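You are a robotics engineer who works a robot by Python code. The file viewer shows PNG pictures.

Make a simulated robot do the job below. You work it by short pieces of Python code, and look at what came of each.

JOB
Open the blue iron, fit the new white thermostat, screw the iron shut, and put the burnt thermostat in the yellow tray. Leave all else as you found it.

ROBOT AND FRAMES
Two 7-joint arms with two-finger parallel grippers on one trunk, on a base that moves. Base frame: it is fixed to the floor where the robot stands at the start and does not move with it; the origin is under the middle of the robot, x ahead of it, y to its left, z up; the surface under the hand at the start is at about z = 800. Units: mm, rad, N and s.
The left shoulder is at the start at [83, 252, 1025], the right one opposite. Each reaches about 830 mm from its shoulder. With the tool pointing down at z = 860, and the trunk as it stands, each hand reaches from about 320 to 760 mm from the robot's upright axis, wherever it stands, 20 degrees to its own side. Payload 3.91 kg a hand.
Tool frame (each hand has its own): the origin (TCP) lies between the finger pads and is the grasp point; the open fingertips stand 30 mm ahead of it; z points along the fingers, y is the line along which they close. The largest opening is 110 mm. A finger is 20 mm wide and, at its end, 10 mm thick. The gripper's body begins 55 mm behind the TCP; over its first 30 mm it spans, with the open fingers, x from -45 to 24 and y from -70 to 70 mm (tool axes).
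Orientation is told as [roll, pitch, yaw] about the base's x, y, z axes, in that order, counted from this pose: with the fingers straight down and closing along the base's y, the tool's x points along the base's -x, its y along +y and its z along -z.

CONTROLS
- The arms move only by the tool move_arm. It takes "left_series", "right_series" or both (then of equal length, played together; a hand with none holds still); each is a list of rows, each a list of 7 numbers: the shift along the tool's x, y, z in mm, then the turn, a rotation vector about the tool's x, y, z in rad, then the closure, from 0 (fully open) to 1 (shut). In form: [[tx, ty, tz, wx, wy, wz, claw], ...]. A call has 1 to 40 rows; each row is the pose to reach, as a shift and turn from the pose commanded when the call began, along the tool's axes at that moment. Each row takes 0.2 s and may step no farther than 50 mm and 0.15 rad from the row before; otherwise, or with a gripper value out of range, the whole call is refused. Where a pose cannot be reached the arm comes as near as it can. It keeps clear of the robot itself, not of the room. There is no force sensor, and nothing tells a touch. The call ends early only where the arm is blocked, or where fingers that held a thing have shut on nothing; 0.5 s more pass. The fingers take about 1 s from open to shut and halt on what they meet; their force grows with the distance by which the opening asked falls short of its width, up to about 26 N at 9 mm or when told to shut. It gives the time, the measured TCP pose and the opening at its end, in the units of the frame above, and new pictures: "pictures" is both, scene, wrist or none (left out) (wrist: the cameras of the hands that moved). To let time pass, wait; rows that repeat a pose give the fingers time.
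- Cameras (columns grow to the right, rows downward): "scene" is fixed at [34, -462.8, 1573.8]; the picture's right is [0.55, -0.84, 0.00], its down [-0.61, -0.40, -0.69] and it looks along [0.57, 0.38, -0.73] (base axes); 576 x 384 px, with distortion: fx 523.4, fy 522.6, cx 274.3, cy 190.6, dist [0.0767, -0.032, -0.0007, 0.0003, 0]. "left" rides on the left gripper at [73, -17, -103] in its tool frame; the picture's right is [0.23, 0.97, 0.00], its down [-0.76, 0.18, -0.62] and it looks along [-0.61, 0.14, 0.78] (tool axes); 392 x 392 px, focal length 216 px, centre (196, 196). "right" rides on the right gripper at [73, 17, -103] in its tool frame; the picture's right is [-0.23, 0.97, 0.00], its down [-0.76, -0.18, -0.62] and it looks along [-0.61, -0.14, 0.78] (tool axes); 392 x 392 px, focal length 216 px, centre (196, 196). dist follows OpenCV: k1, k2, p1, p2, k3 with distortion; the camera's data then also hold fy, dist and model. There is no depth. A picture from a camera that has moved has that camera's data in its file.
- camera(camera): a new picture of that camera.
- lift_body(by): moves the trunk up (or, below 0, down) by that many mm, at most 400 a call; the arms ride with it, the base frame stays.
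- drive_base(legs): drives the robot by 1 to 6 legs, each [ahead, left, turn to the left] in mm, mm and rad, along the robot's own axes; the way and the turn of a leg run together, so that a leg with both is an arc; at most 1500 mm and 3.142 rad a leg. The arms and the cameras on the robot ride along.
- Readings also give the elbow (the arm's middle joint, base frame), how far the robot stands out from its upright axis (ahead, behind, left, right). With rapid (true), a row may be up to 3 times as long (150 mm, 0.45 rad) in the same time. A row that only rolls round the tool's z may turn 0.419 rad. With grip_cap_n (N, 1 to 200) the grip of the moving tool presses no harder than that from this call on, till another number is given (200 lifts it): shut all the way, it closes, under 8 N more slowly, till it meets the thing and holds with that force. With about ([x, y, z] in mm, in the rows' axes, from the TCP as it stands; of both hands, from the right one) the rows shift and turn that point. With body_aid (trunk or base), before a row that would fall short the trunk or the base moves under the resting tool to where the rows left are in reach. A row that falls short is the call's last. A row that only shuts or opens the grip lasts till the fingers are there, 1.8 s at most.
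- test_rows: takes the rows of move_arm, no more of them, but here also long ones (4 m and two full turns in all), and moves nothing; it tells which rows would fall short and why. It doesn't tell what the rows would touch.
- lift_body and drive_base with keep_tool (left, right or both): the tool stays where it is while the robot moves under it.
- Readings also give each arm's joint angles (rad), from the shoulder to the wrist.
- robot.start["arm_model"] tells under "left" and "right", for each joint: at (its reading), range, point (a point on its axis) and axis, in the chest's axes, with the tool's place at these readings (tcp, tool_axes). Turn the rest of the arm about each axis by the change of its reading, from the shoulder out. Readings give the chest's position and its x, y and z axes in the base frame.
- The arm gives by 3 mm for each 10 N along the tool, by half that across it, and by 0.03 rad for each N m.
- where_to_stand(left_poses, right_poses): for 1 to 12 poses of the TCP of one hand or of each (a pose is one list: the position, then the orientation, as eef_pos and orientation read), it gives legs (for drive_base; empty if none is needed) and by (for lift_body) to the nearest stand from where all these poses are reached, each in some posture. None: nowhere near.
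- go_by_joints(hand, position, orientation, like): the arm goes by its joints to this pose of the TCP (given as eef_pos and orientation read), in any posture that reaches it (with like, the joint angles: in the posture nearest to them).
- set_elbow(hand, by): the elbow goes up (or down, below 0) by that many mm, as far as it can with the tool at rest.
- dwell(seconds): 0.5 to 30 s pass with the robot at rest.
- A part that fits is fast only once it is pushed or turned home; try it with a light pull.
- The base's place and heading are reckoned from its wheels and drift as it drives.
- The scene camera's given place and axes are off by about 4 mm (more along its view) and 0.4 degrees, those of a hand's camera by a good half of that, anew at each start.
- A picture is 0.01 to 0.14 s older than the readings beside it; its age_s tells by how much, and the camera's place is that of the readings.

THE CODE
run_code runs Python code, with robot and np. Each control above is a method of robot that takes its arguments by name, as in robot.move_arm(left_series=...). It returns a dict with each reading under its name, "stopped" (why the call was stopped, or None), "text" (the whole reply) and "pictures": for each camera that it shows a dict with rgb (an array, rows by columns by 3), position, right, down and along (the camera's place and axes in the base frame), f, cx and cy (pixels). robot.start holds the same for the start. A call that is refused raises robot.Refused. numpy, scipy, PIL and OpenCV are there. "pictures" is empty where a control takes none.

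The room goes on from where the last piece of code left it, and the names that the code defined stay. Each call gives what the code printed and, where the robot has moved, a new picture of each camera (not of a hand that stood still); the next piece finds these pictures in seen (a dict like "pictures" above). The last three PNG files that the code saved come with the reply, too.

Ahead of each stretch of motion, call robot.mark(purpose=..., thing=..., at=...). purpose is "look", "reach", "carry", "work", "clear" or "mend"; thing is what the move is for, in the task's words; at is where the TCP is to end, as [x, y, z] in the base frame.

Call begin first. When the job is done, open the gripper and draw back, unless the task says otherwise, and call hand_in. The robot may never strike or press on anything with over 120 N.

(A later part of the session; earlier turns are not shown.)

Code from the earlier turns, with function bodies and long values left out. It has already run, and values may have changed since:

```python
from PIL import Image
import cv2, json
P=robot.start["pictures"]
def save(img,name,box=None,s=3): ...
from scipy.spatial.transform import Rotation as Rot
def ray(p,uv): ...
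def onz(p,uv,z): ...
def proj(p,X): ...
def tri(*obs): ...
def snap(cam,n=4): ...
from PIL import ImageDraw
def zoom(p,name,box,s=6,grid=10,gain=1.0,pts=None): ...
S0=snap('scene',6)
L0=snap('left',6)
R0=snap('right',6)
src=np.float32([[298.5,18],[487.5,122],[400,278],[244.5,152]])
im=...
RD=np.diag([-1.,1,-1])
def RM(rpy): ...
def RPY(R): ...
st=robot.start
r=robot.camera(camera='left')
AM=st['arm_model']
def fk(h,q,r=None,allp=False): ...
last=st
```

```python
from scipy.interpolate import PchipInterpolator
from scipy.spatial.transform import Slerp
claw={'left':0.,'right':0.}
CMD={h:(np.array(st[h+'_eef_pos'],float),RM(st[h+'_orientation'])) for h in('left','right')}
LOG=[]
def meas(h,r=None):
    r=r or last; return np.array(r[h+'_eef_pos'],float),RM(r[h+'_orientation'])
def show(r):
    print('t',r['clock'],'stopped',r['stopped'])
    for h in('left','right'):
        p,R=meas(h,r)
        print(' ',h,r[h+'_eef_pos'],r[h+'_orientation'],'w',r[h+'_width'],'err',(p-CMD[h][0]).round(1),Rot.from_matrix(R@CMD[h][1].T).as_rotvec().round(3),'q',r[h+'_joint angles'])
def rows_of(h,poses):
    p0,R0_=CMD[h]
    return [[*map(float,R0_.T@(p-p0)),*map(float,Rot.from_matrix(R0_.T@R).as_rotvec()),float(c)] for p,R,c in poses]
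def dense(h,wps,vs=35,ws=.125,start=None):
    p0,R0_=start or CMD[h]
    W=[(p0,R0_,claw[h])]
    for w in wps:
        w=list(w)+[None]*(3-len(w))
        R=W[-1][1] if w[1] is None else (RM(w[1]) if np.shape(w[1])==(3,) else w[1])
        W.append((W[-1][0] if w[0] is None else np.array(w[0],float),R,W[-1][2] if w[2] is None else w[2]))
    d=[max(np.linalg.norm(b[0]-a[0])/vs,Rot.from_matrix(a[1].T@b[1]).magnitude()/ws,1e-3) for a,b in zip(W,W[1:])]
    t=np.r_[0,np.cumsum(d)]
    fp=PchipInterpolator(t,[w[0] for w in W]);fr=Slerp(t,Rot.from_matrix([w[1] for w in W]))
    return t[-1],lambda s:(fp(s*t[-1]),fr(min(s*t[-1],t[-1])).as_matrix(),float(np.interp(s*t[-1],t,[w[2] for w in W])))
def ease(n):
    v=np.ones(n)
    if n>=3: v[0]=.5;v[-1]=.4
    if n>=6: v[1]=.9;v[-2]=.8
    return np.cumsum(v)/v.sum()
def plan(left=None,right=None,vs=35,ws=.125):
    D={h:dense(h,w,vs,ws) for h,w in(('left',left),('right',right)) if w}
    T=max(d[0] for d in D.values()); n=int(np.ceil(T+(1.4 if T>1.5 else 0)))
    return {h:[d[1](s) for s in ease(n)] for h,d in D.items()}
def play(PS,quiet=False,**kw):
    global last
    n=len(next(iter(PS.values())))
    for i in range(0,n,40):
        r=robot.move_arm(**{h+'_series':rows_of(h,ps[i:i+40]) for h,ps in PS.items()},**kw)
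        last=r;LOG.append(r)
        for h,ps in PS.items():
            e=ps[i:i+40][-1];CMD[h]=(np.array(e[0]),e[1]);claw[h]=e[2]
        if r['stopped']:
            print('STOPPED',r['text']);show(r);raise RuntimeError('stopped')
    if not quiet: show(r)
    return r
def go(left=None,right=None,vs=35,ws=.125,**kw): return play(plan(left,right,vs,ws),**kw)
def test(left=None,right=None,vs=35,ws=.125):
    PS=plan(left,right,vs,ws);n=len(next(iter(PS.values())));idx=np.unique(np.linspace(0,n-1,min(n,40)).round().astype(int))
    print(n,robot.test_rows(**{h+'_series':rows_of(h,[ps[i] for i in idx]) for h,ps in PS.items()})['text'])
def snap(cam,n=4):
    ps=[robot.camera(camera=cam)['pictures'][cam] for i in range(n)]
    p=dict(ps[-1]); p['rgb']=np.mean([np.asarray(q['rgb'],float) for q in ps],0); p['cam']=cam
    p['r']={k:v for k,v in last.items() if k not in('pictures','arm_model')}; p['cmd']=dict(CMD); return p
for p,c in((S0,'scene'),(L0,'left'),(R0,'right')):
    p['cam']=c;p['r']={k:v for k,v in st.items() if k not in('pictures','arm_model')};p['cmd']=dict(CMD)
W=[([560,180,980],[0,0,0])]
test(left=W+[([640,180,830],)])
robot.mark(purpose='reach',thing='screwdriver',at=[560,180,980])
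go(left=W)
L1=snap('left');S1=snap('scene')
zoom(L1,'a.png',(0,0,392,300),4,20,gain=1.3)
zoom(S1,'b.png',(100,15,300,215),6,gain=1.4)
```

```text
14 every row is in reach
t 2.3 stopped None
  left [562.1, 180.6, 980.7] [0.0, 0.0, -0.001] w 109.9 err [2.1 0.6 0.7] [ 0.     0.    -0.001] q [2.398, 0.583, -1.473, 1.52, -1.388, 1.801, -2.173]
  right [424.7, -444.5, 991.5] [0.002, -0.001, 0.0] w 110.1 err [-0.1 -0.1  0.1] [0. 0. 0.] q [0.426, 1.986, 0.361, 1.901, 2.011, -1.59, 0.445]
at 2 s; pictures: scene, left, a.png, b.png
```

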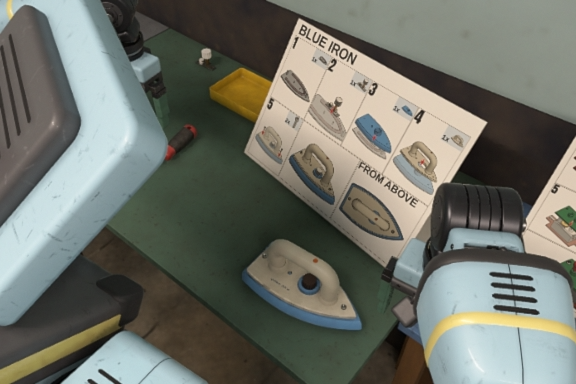

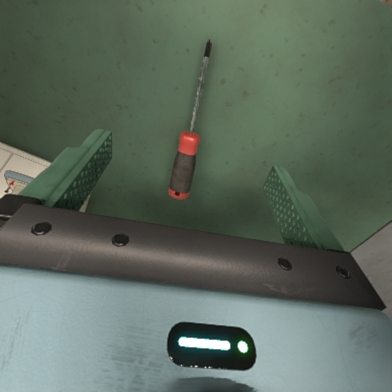

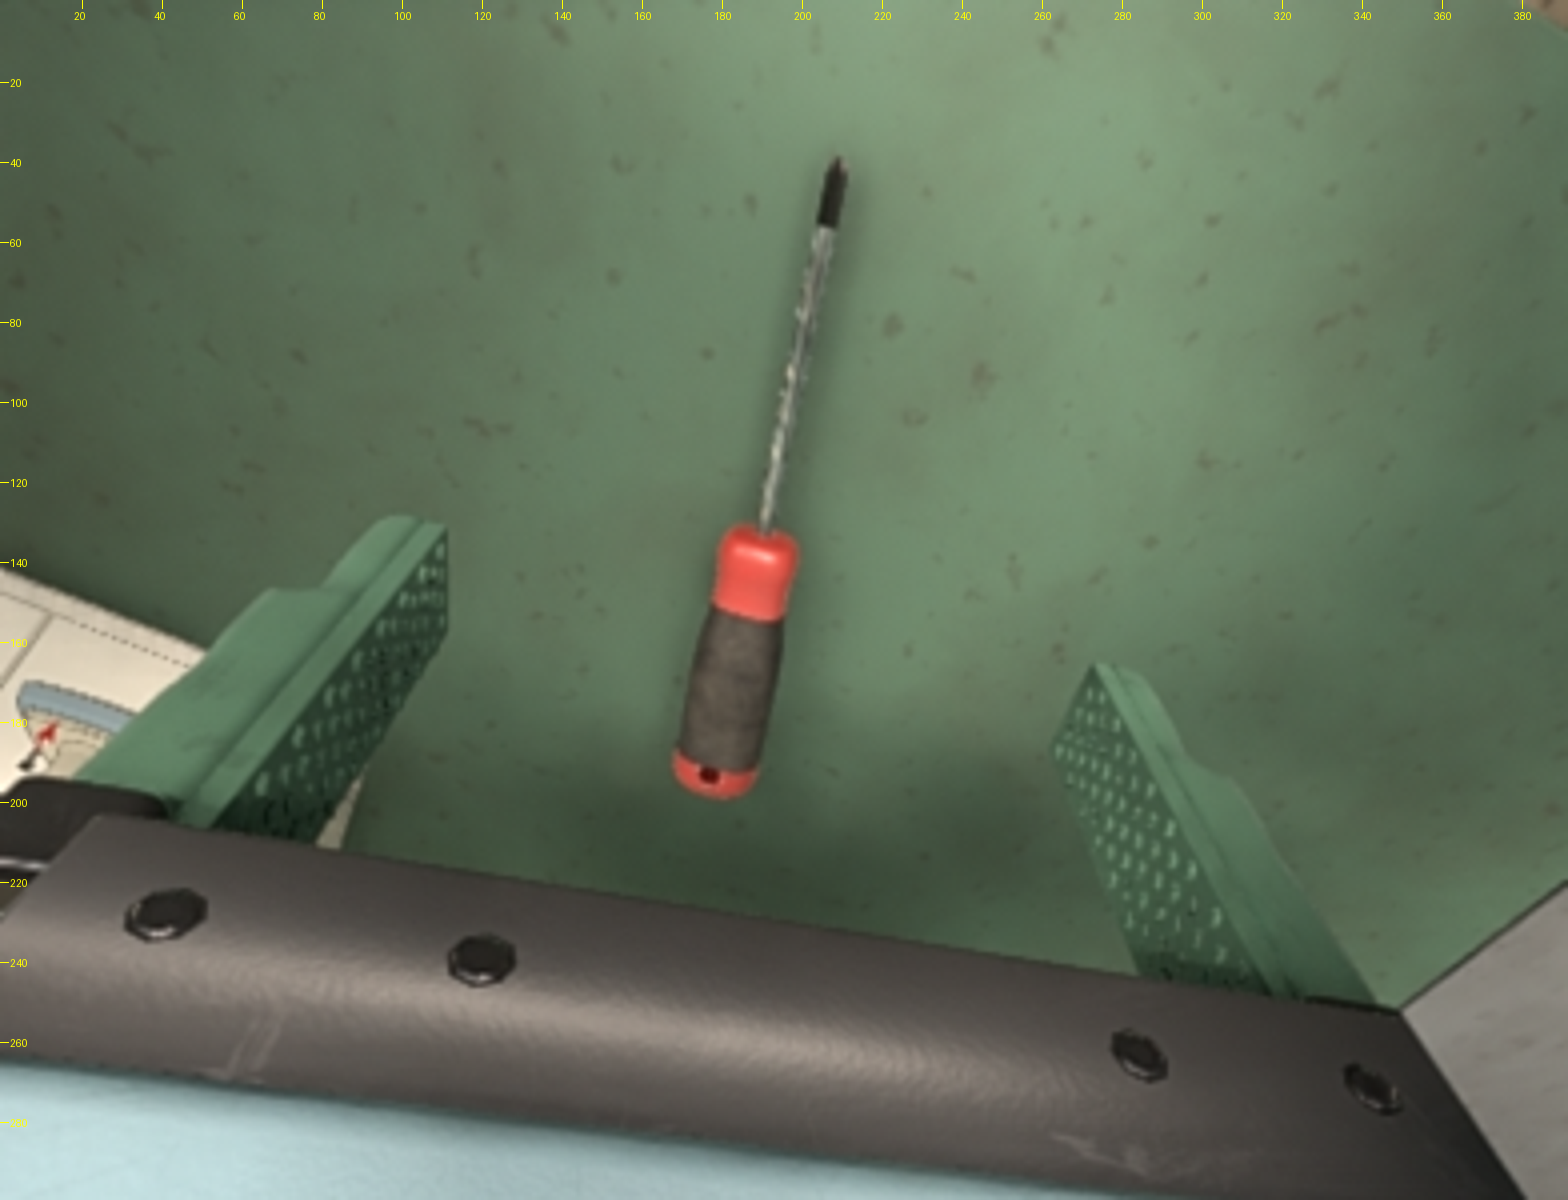

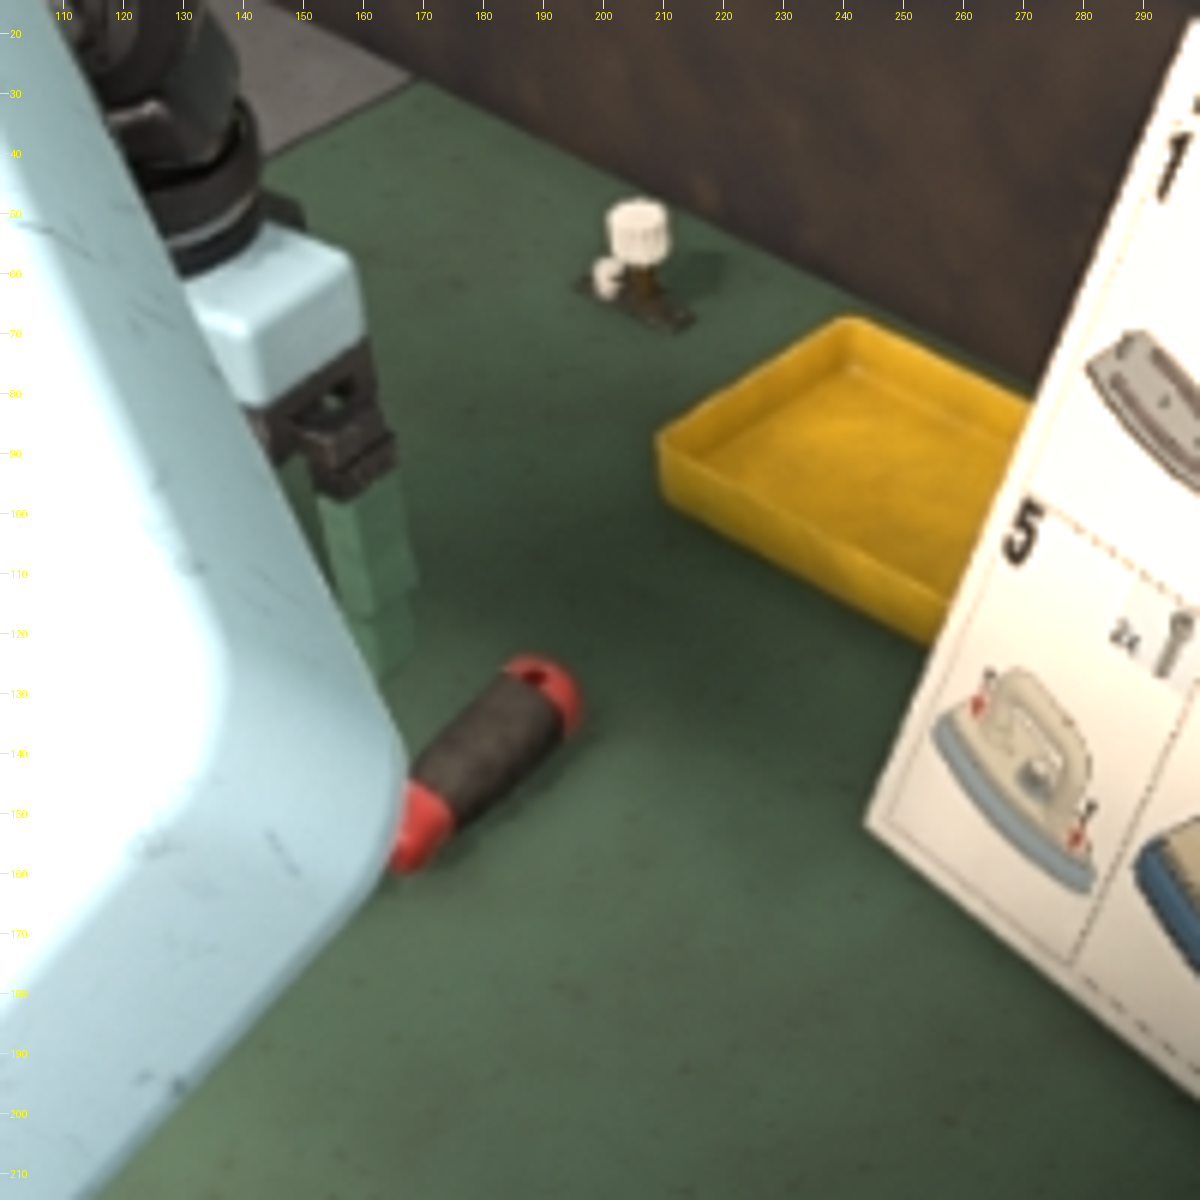

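```python
def camtool(p):
    t,R=meas(p['cam'],p['r']); return (R.T@(np.array(p['position'])-t)).round(1),(R.T@p['right']).round(4),(R.T@p['along']).round(4)
print(camtool(L0),camtool(L1))
print('tip',tri((L0,(317.5,169)),(L1,(209.3,38.3))))
print('black end',tri((L0,(312,177)),(L1,(206,56))))
print('hole',tri((S1,(188.7,127.3)),(L1,(176.7,193.1))))
for a,b in[((329.8,123.7),(0,0))]: pass
def ortho(p,z,x0,x1,y0,y1,s=2):
    xs=np.arange(x1,x0,-1/s);ys=np.arange(y1,y0,-1/s)
    X,Y=np.meshgrid(xs,ys,indexing='ij');Q=np.stack([X.ravel(),Y.ravel(),np.full(X.size,z)],1)
    D=Q-np.array(p['position']);c=np.stack([D@np.array(p['right']),D@np.array(p['down']),D@np.array(p['along'])],1)
    n=c[:,:2]/c[:,2:];d=p.get('dist',[0]*5);r2=(n**2).sum(1);k=1+d[0]*r2+d[1]*r2**2
    u=(n[:,0]*k+2*d[2]*n[:,0]*n[:,1]+d[3]*(r2+2*n[:,0]**2))*p['f']+p['cx'];v=(n[:,1]*k+d[2]*(r2+2*n[:,1]**2)+2*d[3]*n[:,0]*n[:,1])*p.get('fy',p['f'])+p['cy']
    u[c[:,2]<1]=-9
    return cv2.remap(np.asarray(p['rgb'],np.float32),u.reshape(X.shape).astype(np.float32),v.reshape(X.shape).astype(np.float32),cv2.INTER_CUBIC)
def hp(a): 
    g=a[...,1]/ (cv2.GaussianBlur(a[...,1],(0,0),8)+1); return cv2.GaussianBlur(g,(0,0),1.5)-g.mean()
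for z in range(790,812,2):
    a=hp(ortho(L0,z,480,600,0,105,1));b=hp(ortho(L1,z,480,600,0,105,1))
    print(z,round(float(np.corrcoef(a.ravel(),b.ravel())[0,1]),3))
for uv,z in[((209.3,38.3),803),((190.5,132),812),((178.5,139),814),((199,139),814),((177.5,152),814),((196,154),814),((171,172),815),((194,172),815),((168,188),815),((189.5,190),815),((178,197),815)]:
    print(uv,onz(L1,uv,z).round(1))
zoom(L1,'a.png',(150,120,220,210),12)
zoom(L1,'b.png',(185,25,235,85),16)
```

```text
(array([  71.5,  -15.7, -102.1]), array([ 2.287e-01,  9.735e-01, -3.000e-04]), array([-0.6055,  0.1424,  0.783 ])) (array([  72.6,  -16.7, -102. ]), array([2.286e-01, 9.736e-01, 2.000e-04]), array([-0.6067,  0.1423,  0.7821]))
tip (array([496.87489035, 180.80006085, 803.6976902 ]), [1.26, 1.26])
black end (array([513.14474127, 181.21960374, 803.36340704]), [0.81, 0.81])
hole (array([678.46593671, 180.59266615, 834.82788847]), [3.55, 3.55])
790 -0.156
792 -0.138
794 -0.117
796 -0.095
798 -0.076
800 -0.064
802 -0.057
804 -0.052
806 -0.043
808 -0.033
810 -0.028
(209.3, 38.3) [498.  180.2 803. ]
(190.5, 132) [598. 182. 812.]
(178.5, 139) [610.  168.5 814. ]
(199, 139) [603.9 194.7 814. ]
(177.5, 152) [628.9 170.6 814. ]
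(196, 154) [626.  195.9 814. ]
(171, 172) [662.  166.9 815. ]
(194, 172) [654.4 199.5 815. ]
(168, 188) [691.7 167.  815. ]
(189.5, 190) [687.9 200.  815. ]
(178, 197) [705.7 185.1 815. ]
at 2 s; pictures: a.png, b.png
```

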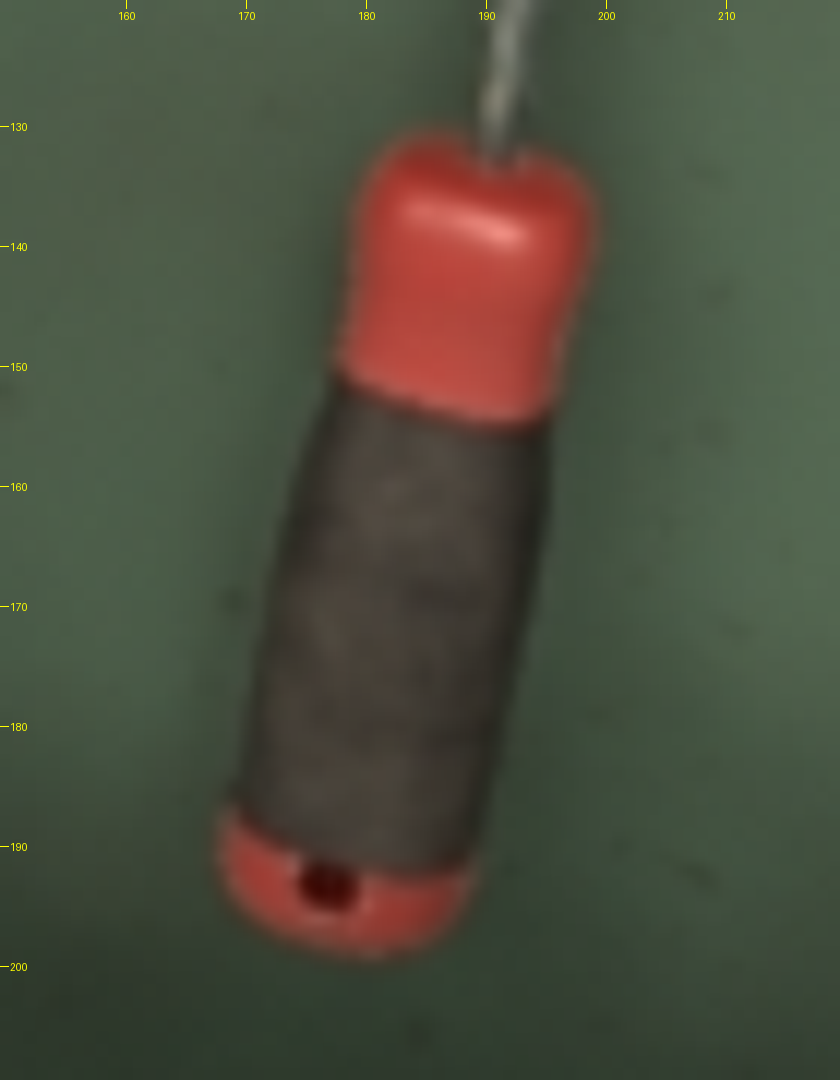

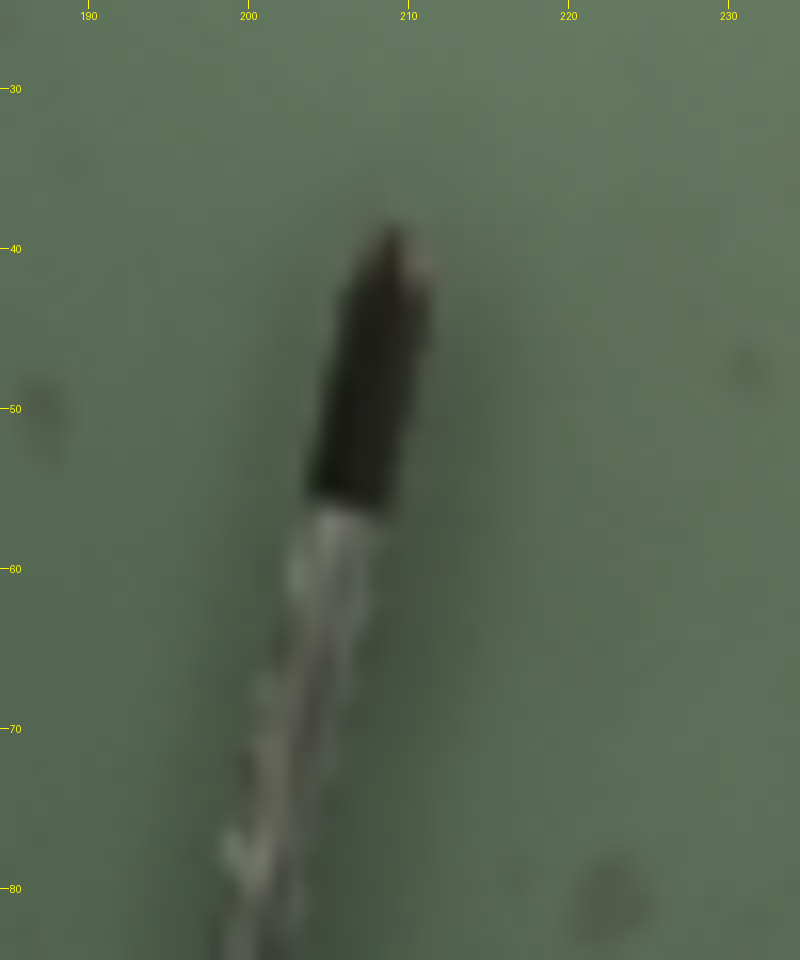

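```python
a=ortho(L0,800,400,720,-60,320,2);b=ortho(L1,800,400,720,-60,320,2)
save(np.clip(np.hstack([a,b])*1.4,0,255),'a.png',None,1)
def hp(a):
    g=(a[...,1]-a[...,0]*0.7); g=g/(cv2.GaussianBlur(g,(0,0),6)+1); g=cv2.GaussianBlur(g,(0,0),1.2); return g-g.mean()
for z in range(770,830,5):
    a=hp(ortho(L0,z,480,600,30,110,1));b=hp(ortho(L1,z,460,620,10,130,1))
    m=cv2.matchTemplate(b,a,cv2.TM_CCOEFF_NORMED);i=np.unravel_index(m.argmax(),m.shape);print(z,m.max().round(2),np.array(i)-20)
```

```text
770 0.18 [-19  12]
775 0.19 [-19   8]
780 0.14 [-20   5]
785 0.1 [-20 -12]
790 0.15 [-15  14]
795 0.19 [-17  11]
800 0.14 [-20  20]
805 0.07 [-19   3]
810 0.06 [-20  -1]
815 0.07 [-16 -13]
820 0.11 [-15 -16]
825 0.14 [-15 -20]
at 2 s; pictures: a.png
```

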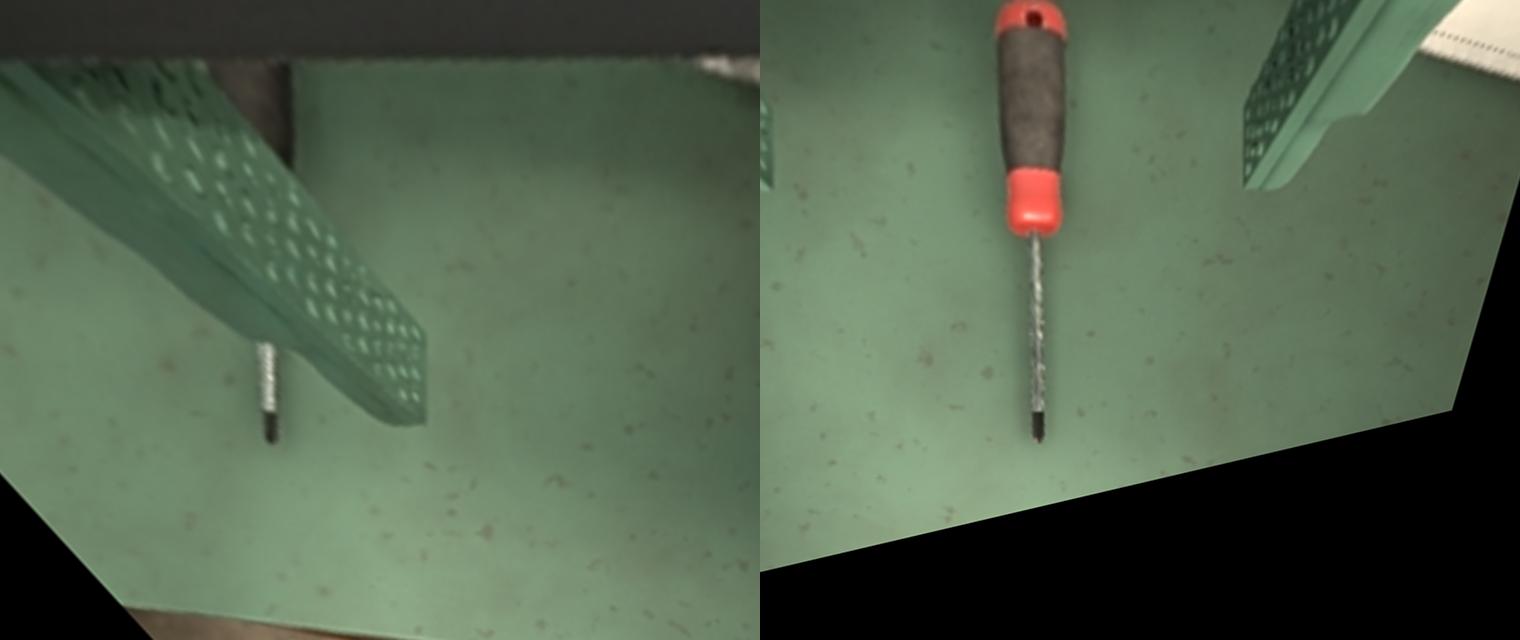

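```python
robot.mark(purpose='reach',thing='screwdriver',at=[620,182,885])
go(left=[([608,182,925],[0,0,0.015],.35),([620,182,885],None,.45)])
L2=snap('left');print(camtool(L2),L2['position'])
zoom(L2,'a.png',(0,0,392,300),4,20,gain=1.3)
a=ortho(L1,800,500,820,0,380,2);b=ortho(L2,800,500,820,0,380,2)
save(np.clip(np.hstack([a,b])*1.4,0,255),'b.png',None,1)
```

```text
t 3.8 stopped None
  left [622.3, 183.3, 884.2] [0.004, 0.0, 0.013] w 60.0 err [ 2.3  1.3 -0.8] [ 0.004  0.    -0.002] q [2.241, 0.494, -1.536, 1.306, -1.531, 1.655, -2.316]
  right [424.9, -444.4, 991.4] [0.002, -0.001, 0.0] w 110.1 err [0.1 0.  0. ] [0. 0. 0.] q [0.426, 1.986, 0.361, 1.901, 2.011, -1.59, 0.445]
(array([  71.9,  -17.6, -103. ]), array([ 0.227 ,  0.9739, -0.    ]), array([-0.6077,  0.1416,  0.7815])) [550.6 164.4 987.1]
at 4 s; pictures: scene, left, a.png, b.png
```

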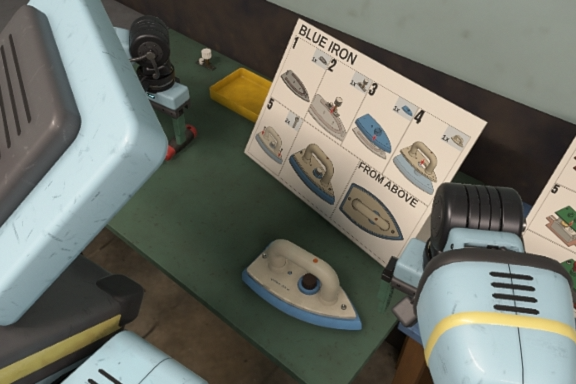

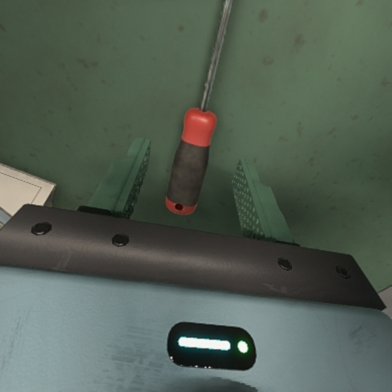

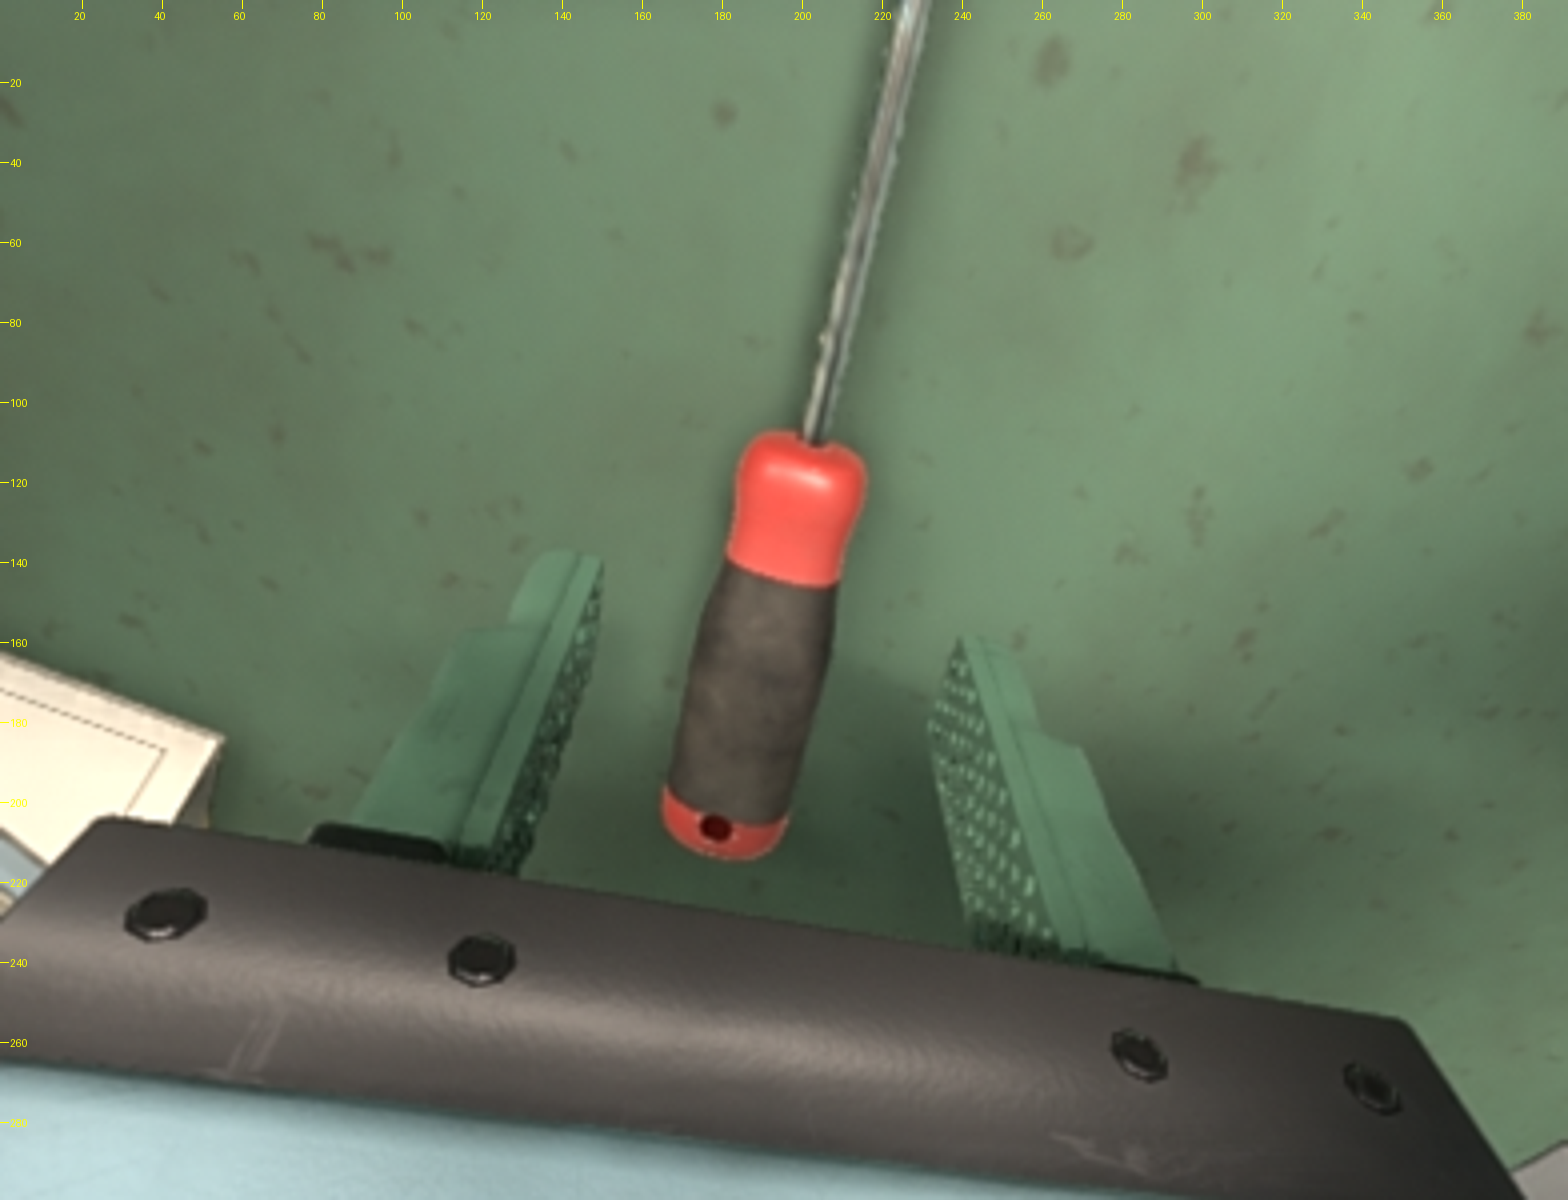

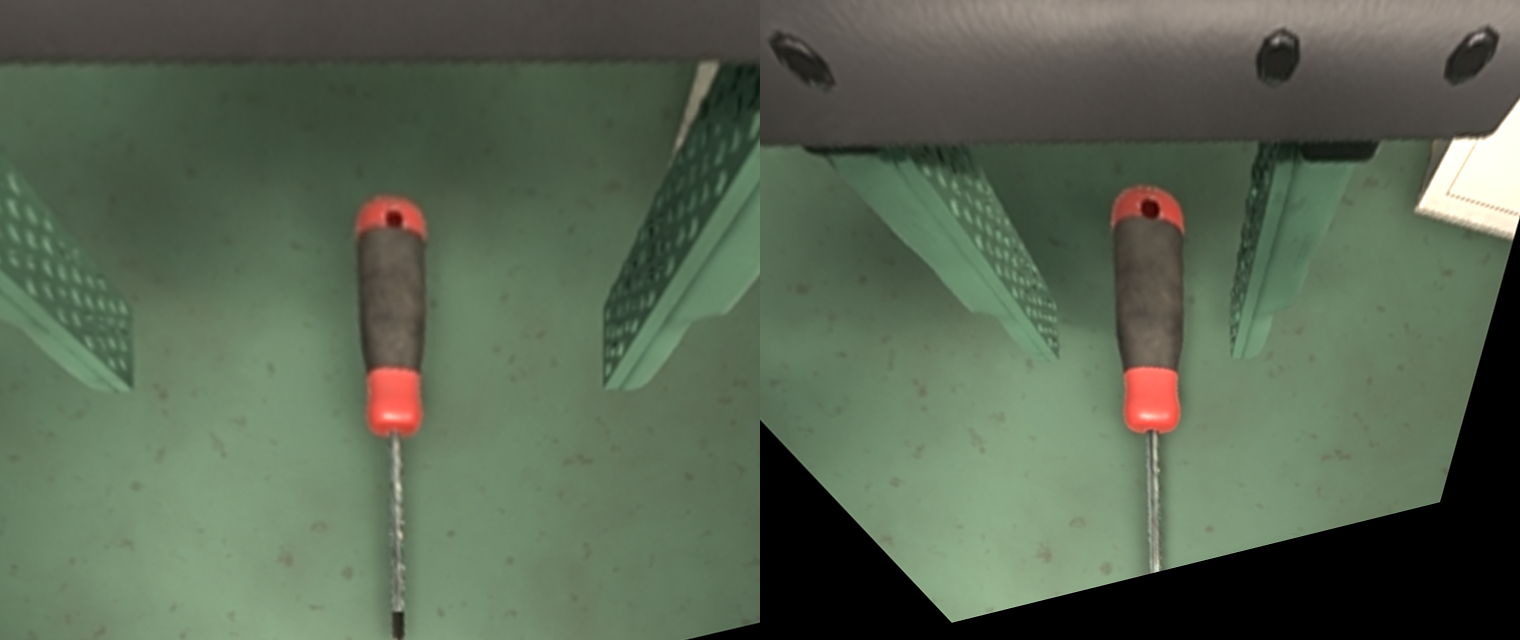

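```python
from scipy.optimize import least_squares
CAL={c:np.zeros(6) for c in('left','right','scene')}
def C(p,x=None,dx=None):
    x=CAL[p['cam']] if x is None else x
    if dx is None: dx=p.get('dx',0)
    x=x+dx
    A=np.array([p['right'],p['down'],p['along']],float).T;U,_,V=np.linalg.svd(A);A=U@V
    q=dict(p);q['position']=np.array(p['position'])+A@x[:3];B=A@Rot.from_rotvec(x[3:6]/1000).as_matrix()
    q['right'],q['down'],q['along']=B.T;q['cx']=p['cx']-.5*(p['cam']!='scene');q['cy']=p['cy']-.5*(p['cam']!='scene');return q
NOM={'left':(np.array([73,-17,-103.]),np.array([[.2275,.9738,0],[-.7618,.178,-.623],[-.6066,.1417,.7823]])),'right':(np.array([73,17,-103.]),np.array([[-.2275,.9738,0],[-.7618,-.178,-.623],[-.6066,-.1417,.7823]]))}
def TC(p,x=None):
    q=dict(p);q['position']=NOM[p['cam']][0];q['right'],q['down'],q['along']=NOM[p['cam']][1];return C(q,x,0)
def tmask(p):
    a=cv2.GaussianBlur(np.asarray(p['rgb'],np.float32),(0,0),1)
    m=((a[...,1]>a[...,0]*1.04)&(a[...,1]>a[...,2]*1.08)).astype(np.uint8)
    m=cv2.morphologyEx(m,cv2.MORPH_CLOSE,np.ones((3,3)))
    if p['cam']!='scene':
        w=p['r'][p['cam']+'_width']/2;t=TC(p)
        for s in(-1,1):
            pts=[[x,s*y,z] for x in(-13,13) for y,z in((w-1,33),(w+12,33),(w+17,10),(w-1,-55),(w+19,-55))]
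            cv2.fillConvexPoly(m,cv2.convexHull(proj(t,pts).astype(np.int32)),0)
        cv2.fillConvexPoly(m,np.int32([[0,195],[392,255],[392,392],[0,392]]),0)
    return cv2.erode(m,np.ones((3,3)),borderValue=0)
def tex(p,box,s):
    c=C(p);a=ortho(c,TZ,*box,s);m=ortho({**c,'rgb':tmask(p).astype(np.float32)},TZ,*box,s)>.9
    g=np.log(a[...,1].clip(1));mf=m.astype(np.float32)
    g=g-cv2.GaussianBlur(g*mf,(0,0),4*s)/(cv2.GaussianBlur(mf,(0,0),4*s)+1e-4)
    return cv2.GaussianBlur(g*mf,(0,0),.7*s),m
TZ=800.
def match(p,q,box=(330,1000,-400,560),s=1.5,H=16,Rr=8,thr=.72):
    a,ma=tex(p,box,s);b,mb=tex(q,box,s);h=int(H*s);r=int(Rr*s);out=[]
    for i in range(h+r,a.shape[0]-h-r-1,h):
        for j in range(h+r,a.shape[1]-h-r-1,h):
            if not ma[i-h:i+h+1,j-h:j+h+1].all() or not mb[i-h-2:i+h+3,j-h-2:j+h+3].all(): continue
            m=cv2.matchTemplate(b[i-h-r:i+h+r+1,j-h-r:j+h+r+1],a[i-h:i+h+1,j-h:j+h+1],cv2.TM_CCOEFF_NORMED)
            k,l=np.unravel_index(m.argmax(),m.shape)
            if m[k,l]<thr or min(k,l)==0 or max(k,l)==2*r: continue
            dk=.5*(m[k-1,l]-m[k+1,l])/(m[k-1,l]-2*m[k,l]+m[k+1,l]);dl=.5*(m[k,l-1]-m[k,l+1])/(m[k,l-1]-2*m[k,l]+m[k,l+1])
            X=[box[1]-i/s,box[3]-j/s,TZ];Y=[box[1]-(i+k+dk-r)/s,box[3]-(j+l+dl-r)/s,TZ]
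            out.append((proj(C(p),X)[0],proj(C(q),Y)[0]))
    return np.array(out)
def onzv(p,UV,z):
    K=np.array([[p['f'],0,p['cx']],[0,p.get('fy',p['f']),p['cy']],[0,0,1.]])
    n=cv2.undistortPoints(np.array(UV,float).reshape(-1,1,2),K,np.array(p.get('dist',[0]*5),float))[:,0]
    v=n[:,:1]*p['right']+n[:,1:]*p['down']+p['along'];o=np.array(p['position']);return o+v*((z-o[2])/v[:,2:])
M=[]
def addm(p,q,**k):
    m=match(p,q,**k)
    if len(m)>=3:
        M.append((p,q,m));d=onzv(C(p),m[:,0],TZ)-onzv(C(q),m[:,1],TZ);print(len(m),np.median(d,0).round(2),d.std(0).round(2))
    else: print('few',len(m))
addm(L0,L1);addm(L1,L2);addm(L0,L2)
FE={}  # named features: list of (pic,uv)
FT=[]  # tool-frame known points: (pic,uv,xyz)
def ba(verbose=True,sp=.4,sr=1.0):
    global TZ,PT
    pics=[]
    for p in [x for m in M for x in m[:2]]+[o[0] for v in FE.values() for o in v]:
        if not any(p is q for q in pics): pics.append(p)
    idx={id(p):i for i,p in enumerate(pics)};names=[k for k in FE if len(FE[k])>1];cams=['left','right','scene']
    x0=np.r_[np.concatenate([CAL[c] for c in cams]),TZ,np.zeros(6*len(pics)),np.ravel([tri(*[(C(p),uv) for p,uv in FE[k]])[0] for k in names])]
    def res(x,sep=False):
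        cal={c:x[6*i:6*i+6] for i,c in enumerate(cams)};z=x[18];dx=x[19:19+6*len(pics)].reshape(-1,6);X=x[19+6*len(pics):].reshape(-1,3)
        cp=[C(p,cal[p['cam']],dx[i]) for i,p in enumerate(pics)]
        r=[cal[c]/np.r_[[2]*3,[4]*3]/(2 if c=='scene' else 1) for c in cams]+[[(z-800)/3]]
        r+=[dx[i]/np.r_[[sp]*3,[sr]*3]/p.get('loose',1)*(30 if p['cam']=='scene' else 1) for i,p in enumerate(pics)]
        rm=[(proj(cp[idx[id(q)]],onzv(cp[idx[id(p)]],m[:,0],z))-m[:,1]).ravel()/.5 for p,q,m in M]
        rf=[np.ravel([proj(cp[idx[id(p)]],X[j])[0]-uv for p,uv in FE[k]])/.4 for j,k in enumerate(names)]
        rt=[(proj(TC(p,cal[p['cam']]),Y)[0]-uv)/.8 for p,uv,Y in FT]
        if sep: return cal,z,dx,X,rm,rf,rt
        return np.concatenate(r+[np.arcsinh(v) for v in rm+rf]+rt)
    s=least_squares(res,x0,method='lm');cal,TZ,dx,X,rm,rf,rt=res(s.x,True);sd=np.sqrt(np.diag(np.linalg.inv(s.jac.T@s.jac)))
    CAL.update(cal)
    for i,p in enumerate(pics): p['dx']=dx[i]
    PT=dict(zip(names,X))
    if verbose:
        for i,c in enumerate(cams): print(c,cal[c].round(2),'sd',sd[6*i:6*i+6].round(1))
        print('TZ',round(TZ,2),sd[18].round(2),'dx rms',np.sqrt((dx**2).mean(0)).round(2));print('match',[round(float(np.median(abs(v)))*.5,2) for v in rm]);print('tool',[(v*.8).round(1).tolist() for v in rt])
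        for j,k in enumerate(names): print(k,X[j].round(1),'sd',sd[19+6*len(pics)+3*j:][:3].round(1),(rf[j]*.4).round(1))
ba()
def fpts(p):
    w=p['r'][p['cam']+'_width']/2;return [[x,s*w,30] for s in(-1,1) for x in(10,-10)]
zoom(L1,'a.png',(80,115,300,215),7,pts=proj(TC(L1),fpts(L1)),gain=1.5)
zoom(L2,'b.png',(120,120,270,200),10,pts=proj(TC(L2),fpts(L2)),gain=1.5)
zoom(R0,'c.png',(90,115,310,215),7,pts=proj(TC(R0),fpts(R0)),gain=1.7)
```

```text
64 [-2.8  -0.03  0.  ] [0.15 0.45 0.  ]
38 [-1.89 -0.33  0.  ] [0.13 0.15 0.  ]
12 [-4.65 -1.17  0.  ] [0.21 0.44 0.  ]
left [ 0.15  0.48 -0.7  -2.86 -5.71  3.65] sd [2.  1.9 1.8 1.7 1.6 1.9]
right [-0. -0.  0.  0. -0. -0.] sd [2. 2. 2. 4. 4. 4.]
scene [-0.  0. -0. -0. -0. -0.] sd [4. 4. 4. 8. 8. 8.]
TZ 798.22 1.71 dx rms [0.28 0.41 0.17 0.53 0.52 0.16]
match [0.09, 0.09, 0.14]
tool []
at 4 s; pictures: a.png, b.png, c.png
```

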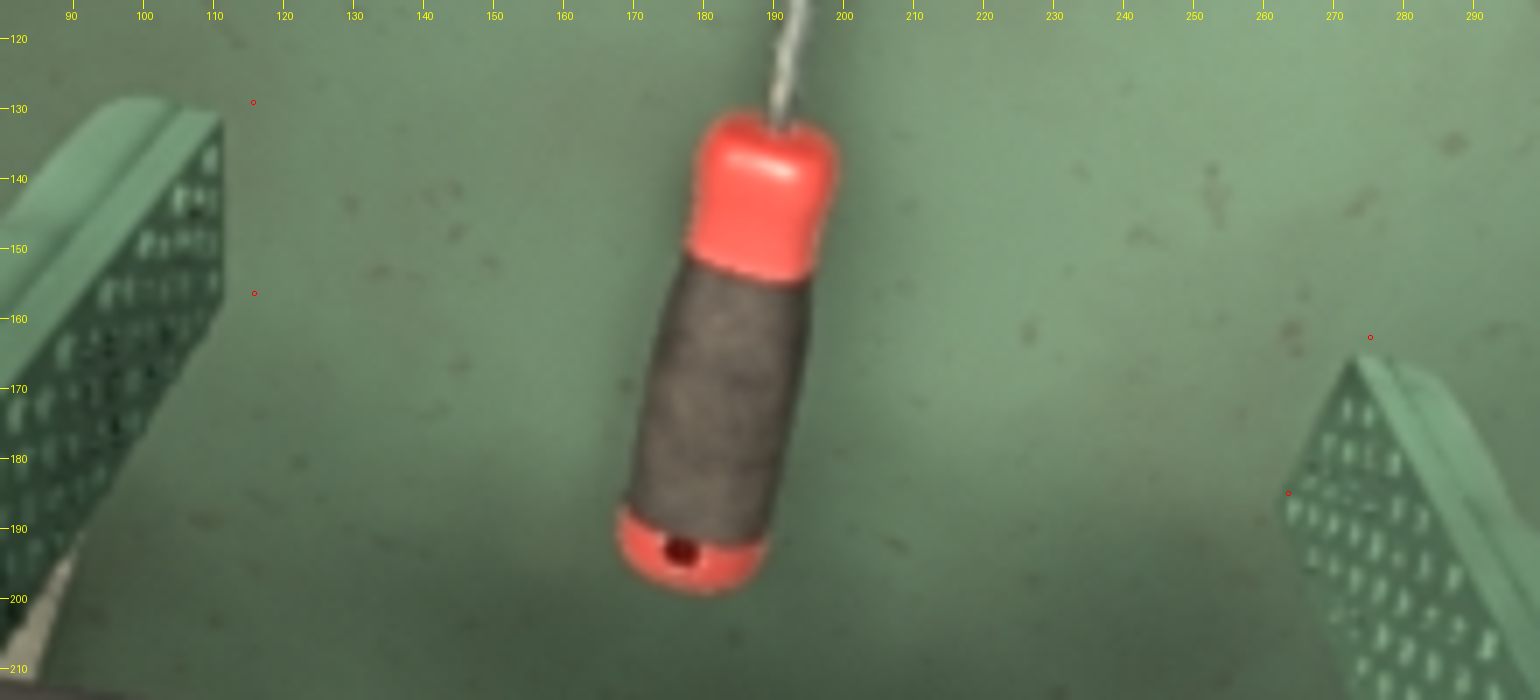

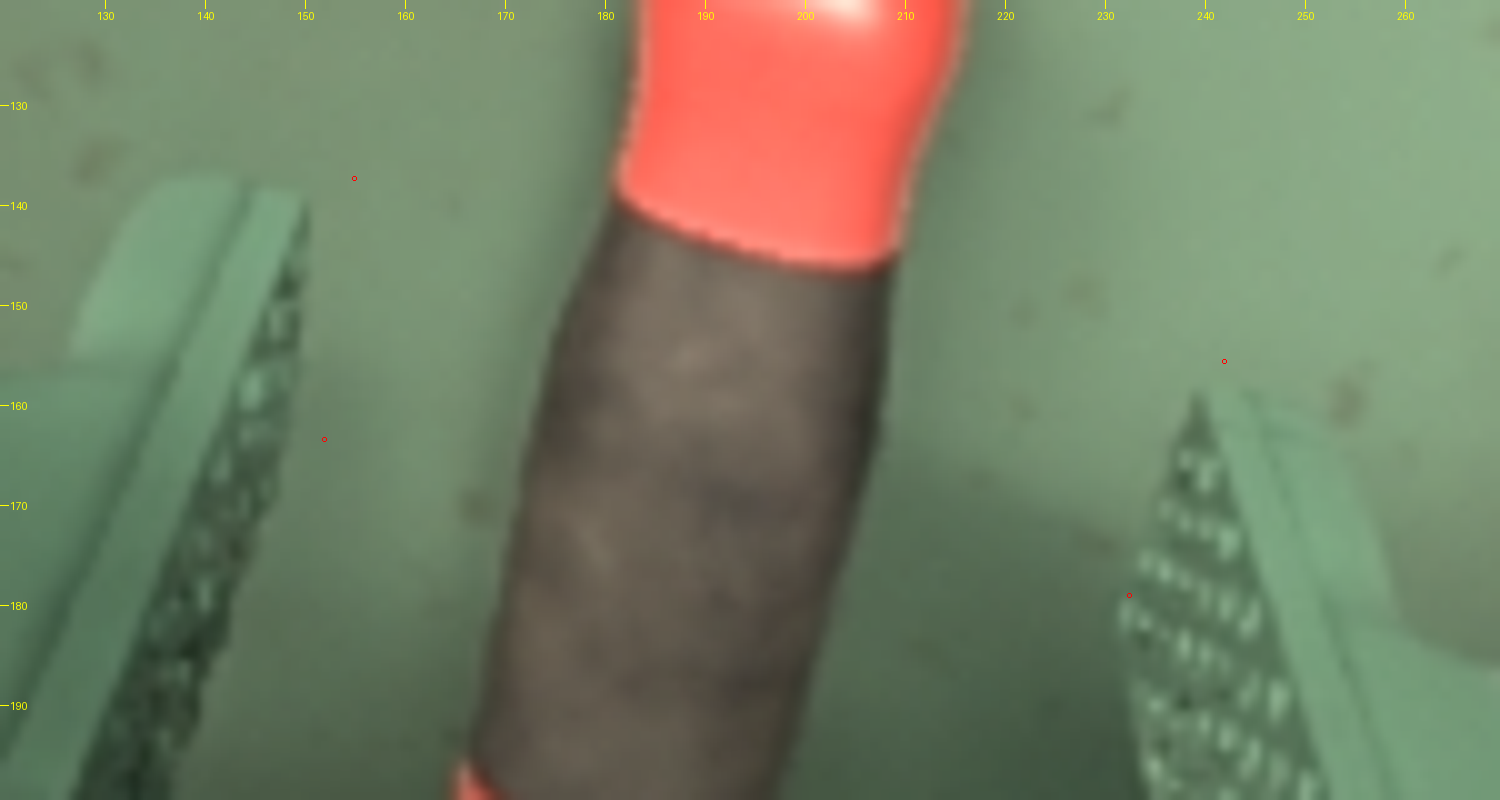

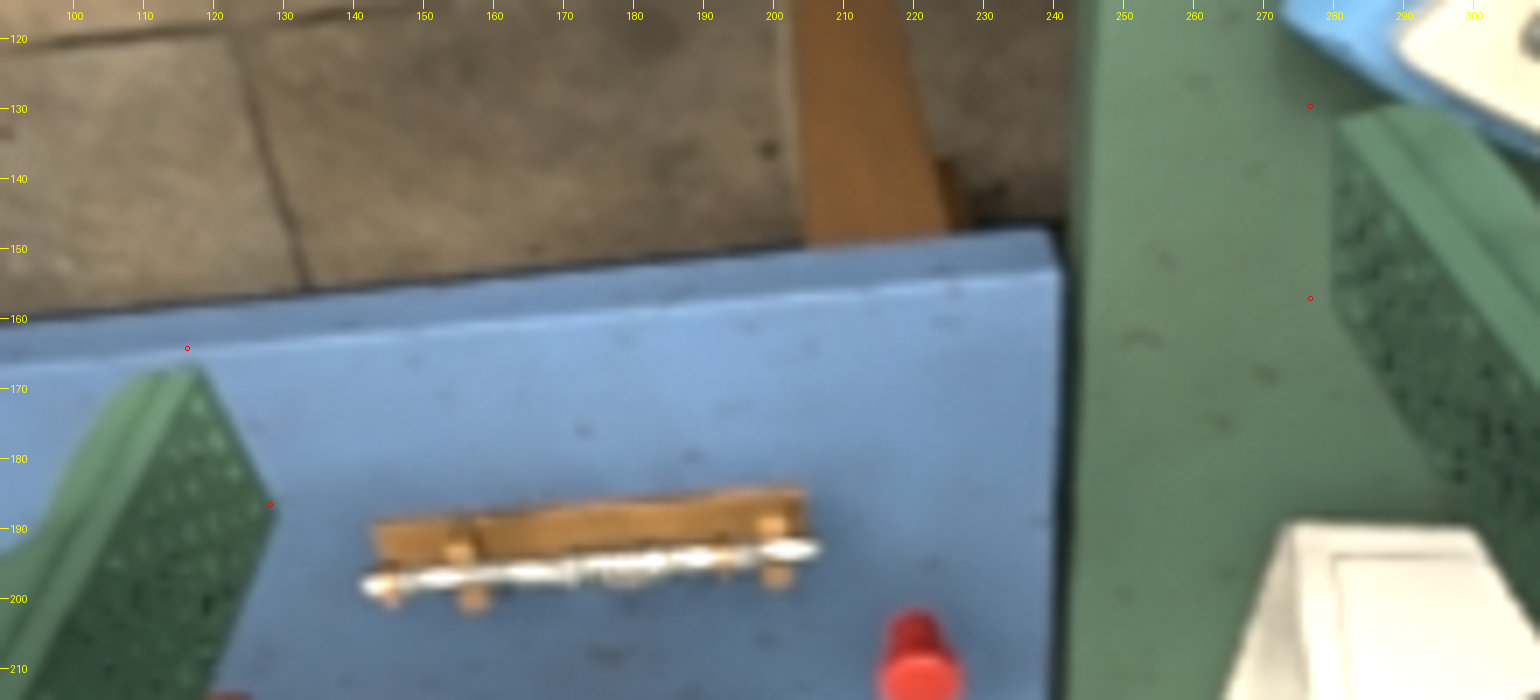

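```python
def fpts(p):
    w=p['r'][p['cam']+'_width']/2;return [[x,s*w,30] for s in(-1,1) for x in(9.7,-9.7)]
FT=[]
for p,uvs in((L1,[(111.2,130.8),(111.5,158),(272.8,165.2),(262,186.5)]),(L2,[(150.3,139.2),None,(239.3,158.3),(231,180)]),(R0,[(117.6,166.3),(129.3,188),(280,131.8),(279.6,158.3)])):
    FT+=[(p,np.array(uv),Y) for uv,Y in zip(uvs,fpts(p)) if uv]
FE['dtip']=[(L0,(317.5,169)),(L1,(209.2,38.5))]
FE['dhole']=[(S1,(188.7,127.3)),(L1,(176.7,193.2)),(L2,(178,206.7))]
FE['dblack']=[(L0,(312,177)),(L1,(206.1,55.8))]
FE['sheetL']=[(S0,(243.7,152)),(L2,(56,184.2))]
FE['rear']=[(S0,(263.9,255.2)),(L0,(105.7,123.7))]
FE['front']=[(S0,(343.3,306.3)),(R0,(311,119.5))]
FE['hole']=[(S0,(289.3,272.2)),(L0,(61.8,109.8))]
ba()
# screwdriver silhouette profile
for p in(L1,L2):
    for z in (810,815):
        a=ortho(C(p),z,490,720,160,205,4);m=~((a[...,1]>a[...,0]*1.06)&(a[...,1]>a[...,2]*1.1))
        print(z,[(x,round(205-np.where(m[(720-x)*4])[0].mean()/4,1),m[(720-x)*4].sum()/4) for x in range(600,705,6) if m[(720-x)*4].any()].__repr__().replace('np.float64',''))
```

```text
left [ 2.25 -1.    1.25 -2.64 -5.6   3.72] sd [0.3 0.3 0.6 1.7 1.5 1.7]
right [-1.35 -1.32  1.34  0.03 -0.39  0.36] sd [0.7 0.6 0.7 3.8 3.7 3.1]
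scene [ 1.35  0.39 -1.26  2.93  5.62  5.42] sd [3.5 3.4 3.6 3.4 3.9 4.4]
TZ 795.81 0.77 dx rms [0.19 0.29 0.13 0.41 0.37 0.1 ]
match [0.09, 0.09, 0.14]
tool [[0.0, 0.2], [0.2, -0.2], [0.3, -0.4], [-0.2, 0.2], [0.7, 0.1], [-0.1, -0.6], [-0.8, 0.6], [0.2, -0.1], [-0.0, -0.0], [-0.3, -0.2], [-0.1, 0.1]]
dtip [499.2 183.1 802.3] sd [0.6 0.6 1.4] [-0.1  0.1  0.1 -0.1]
dhole [690.5 182.9 827.1] sd [4.1 0.8 4.7] [ 0.  -0.1 -0.1  0.2  0.1 -0.2]
dblack [514.9 183.6 802. ] sd [0.6 0.6 1.7] [ 0.4 -0.3 -0.2  0.1]
sheetL [715.4  53.4 797.7] sd [2.4 1.5 2.6] [-0.  0. -0.  0.]
rear [ 486.4 -152.2  830.1] sd [1.9 1.2 3.3] [ 0. -0.  0. -0.]
front [ 468.7 -316.8  833.9] sd [4.7 3.9 8.9] [-0.   0.1  0.   0.1]
hole [ 481.3 -207.6  827.9] sd [1.7 1.5 2.8] [ 0. -0.  0. -0.]
810 [(600, (184.9), (23.5)), (606, (184.8), (29.25)), (612, (184.8), (30.25)), (618, (184.6), (29.0)), (624, (185.0), (28.75)), (630, (185.0), (28.25)), (636, (185.0), (26.75)), (642, (185.1), (28.5)), (648, (185.1), (29.5)), (654, (185.2), (30.25)), (660, (185.1), (31.0)), (666, (185.2), (31.25)), (672, (185.5), (31.25)), (678, (185.6), (32.0)), (684, (186.0), (31.25)), (690, (185.9), (32.5)), (696, (185.9), (37.0)), (702, (186.2), (37.25))]
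815 [(600, (184.5), (26.25)), (606, (184.4), (29.5)), (612, (184.2), (29.25)), (618, (184.5), (28.25)), (624, (184.6), (29.0)), (630, (184.8), (25.75)), (636, (184.5), (27.25)), (642, (184.6), (28.5)), (648, (184.9), (29.0)), (654, (184.8), (30.25)), (660, (184.9), (30.5)), (666, (185.1), (30.5)), (672, (185.2), (30.75)), (678, (185.4), (31.0)), (684, (185.8), (31.25)), (690, (185.2), (35.25)), (696, (185.8), (36.75)), (702, (186.0), (34.75))]
810 [(600, (184.8), (18.25)), (606, (184.8), (27.75)), (612, (184.8), (28.75)), (618, (184.9), (27.0)), (624, (185.0), (27.25)), (630, (185.1), (26.5)), (636, (185.0), (27.25)), (642, (185.1), (29.0)), (648, (185.2), (30.25)), (654, (185.2), (31.25)), (660, (185.6), (31.5)), (666, (185.6), (32.0)), (672, (185.9), (31.5)), (678, (185.8), (31.75)), (684, (186.0), (32.25)), (690, (185.9), (32.0)), (696, (186.0), (36.25)), (702, (186.4), (36.5))]
815 [(600, (184.2), (22.25)), (606, (184.1), (27.5)), (612, (184.2), (27.25)), (618, (184.2), (26.25)), (624, (184.5), (26.75)), (630, (184.2), (25.25)), (636, (184.5), (27.25)), (642, (184.6), (28.5)), (648, (184.8), (29.75)), (654, (185.1), (31.0)), (660, (185.0), (30.75)), (666, (185.2), (30.75)), (672, (185.2), (30.75)), (678, (185.5), (31.25)), (684, (185.5), (31.25)), (690, (185.0), (33.75)), (696, (185.9), (35.5)), (702, (186.1), (33.5))]
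at 4 s; pictures: none, as the robot has not moved
```

```python
CMD['left']=(CMD['left'][0]+[2.5,.9,-.3],CMD['left'][1])
DG=([625,184.7,830],[0,-.05,.015])
robot.mark(purpose='reach',thing='screwdriver',at=DG[0])
PS=plan(left=[(*DG,.55)],vs=25);e=PS['left'][-1];PS['left'].append((e[0],e[1],1.))
play(PS)
L3=snap('left');zoom(L3,'a.png',(60,0,330,260),5,20,gain=1.3)
```

```text
t 5.8 stopped None
  left [622.2, 183.9, 829.7] [0.001, -0.048, 0.015] w 28.2 err [-2.8 -0.8 -0.3] [0.001 0.002 0.   ] q [2.155, 0.525, -1.564, 1.363, -1.618, 1.536, -2.288]
  right [424.9, -444.5, 991.3] [0.002, -0.001, 0.0] w 110.1 err [ 0.1 -0.1 -0.1] [0. 0. 0.] q [0.424, 1.986, 0.361, 1.901, 2.011, -1.59, 0.445]
at 6 s; pictures: scene, left, a.png
```

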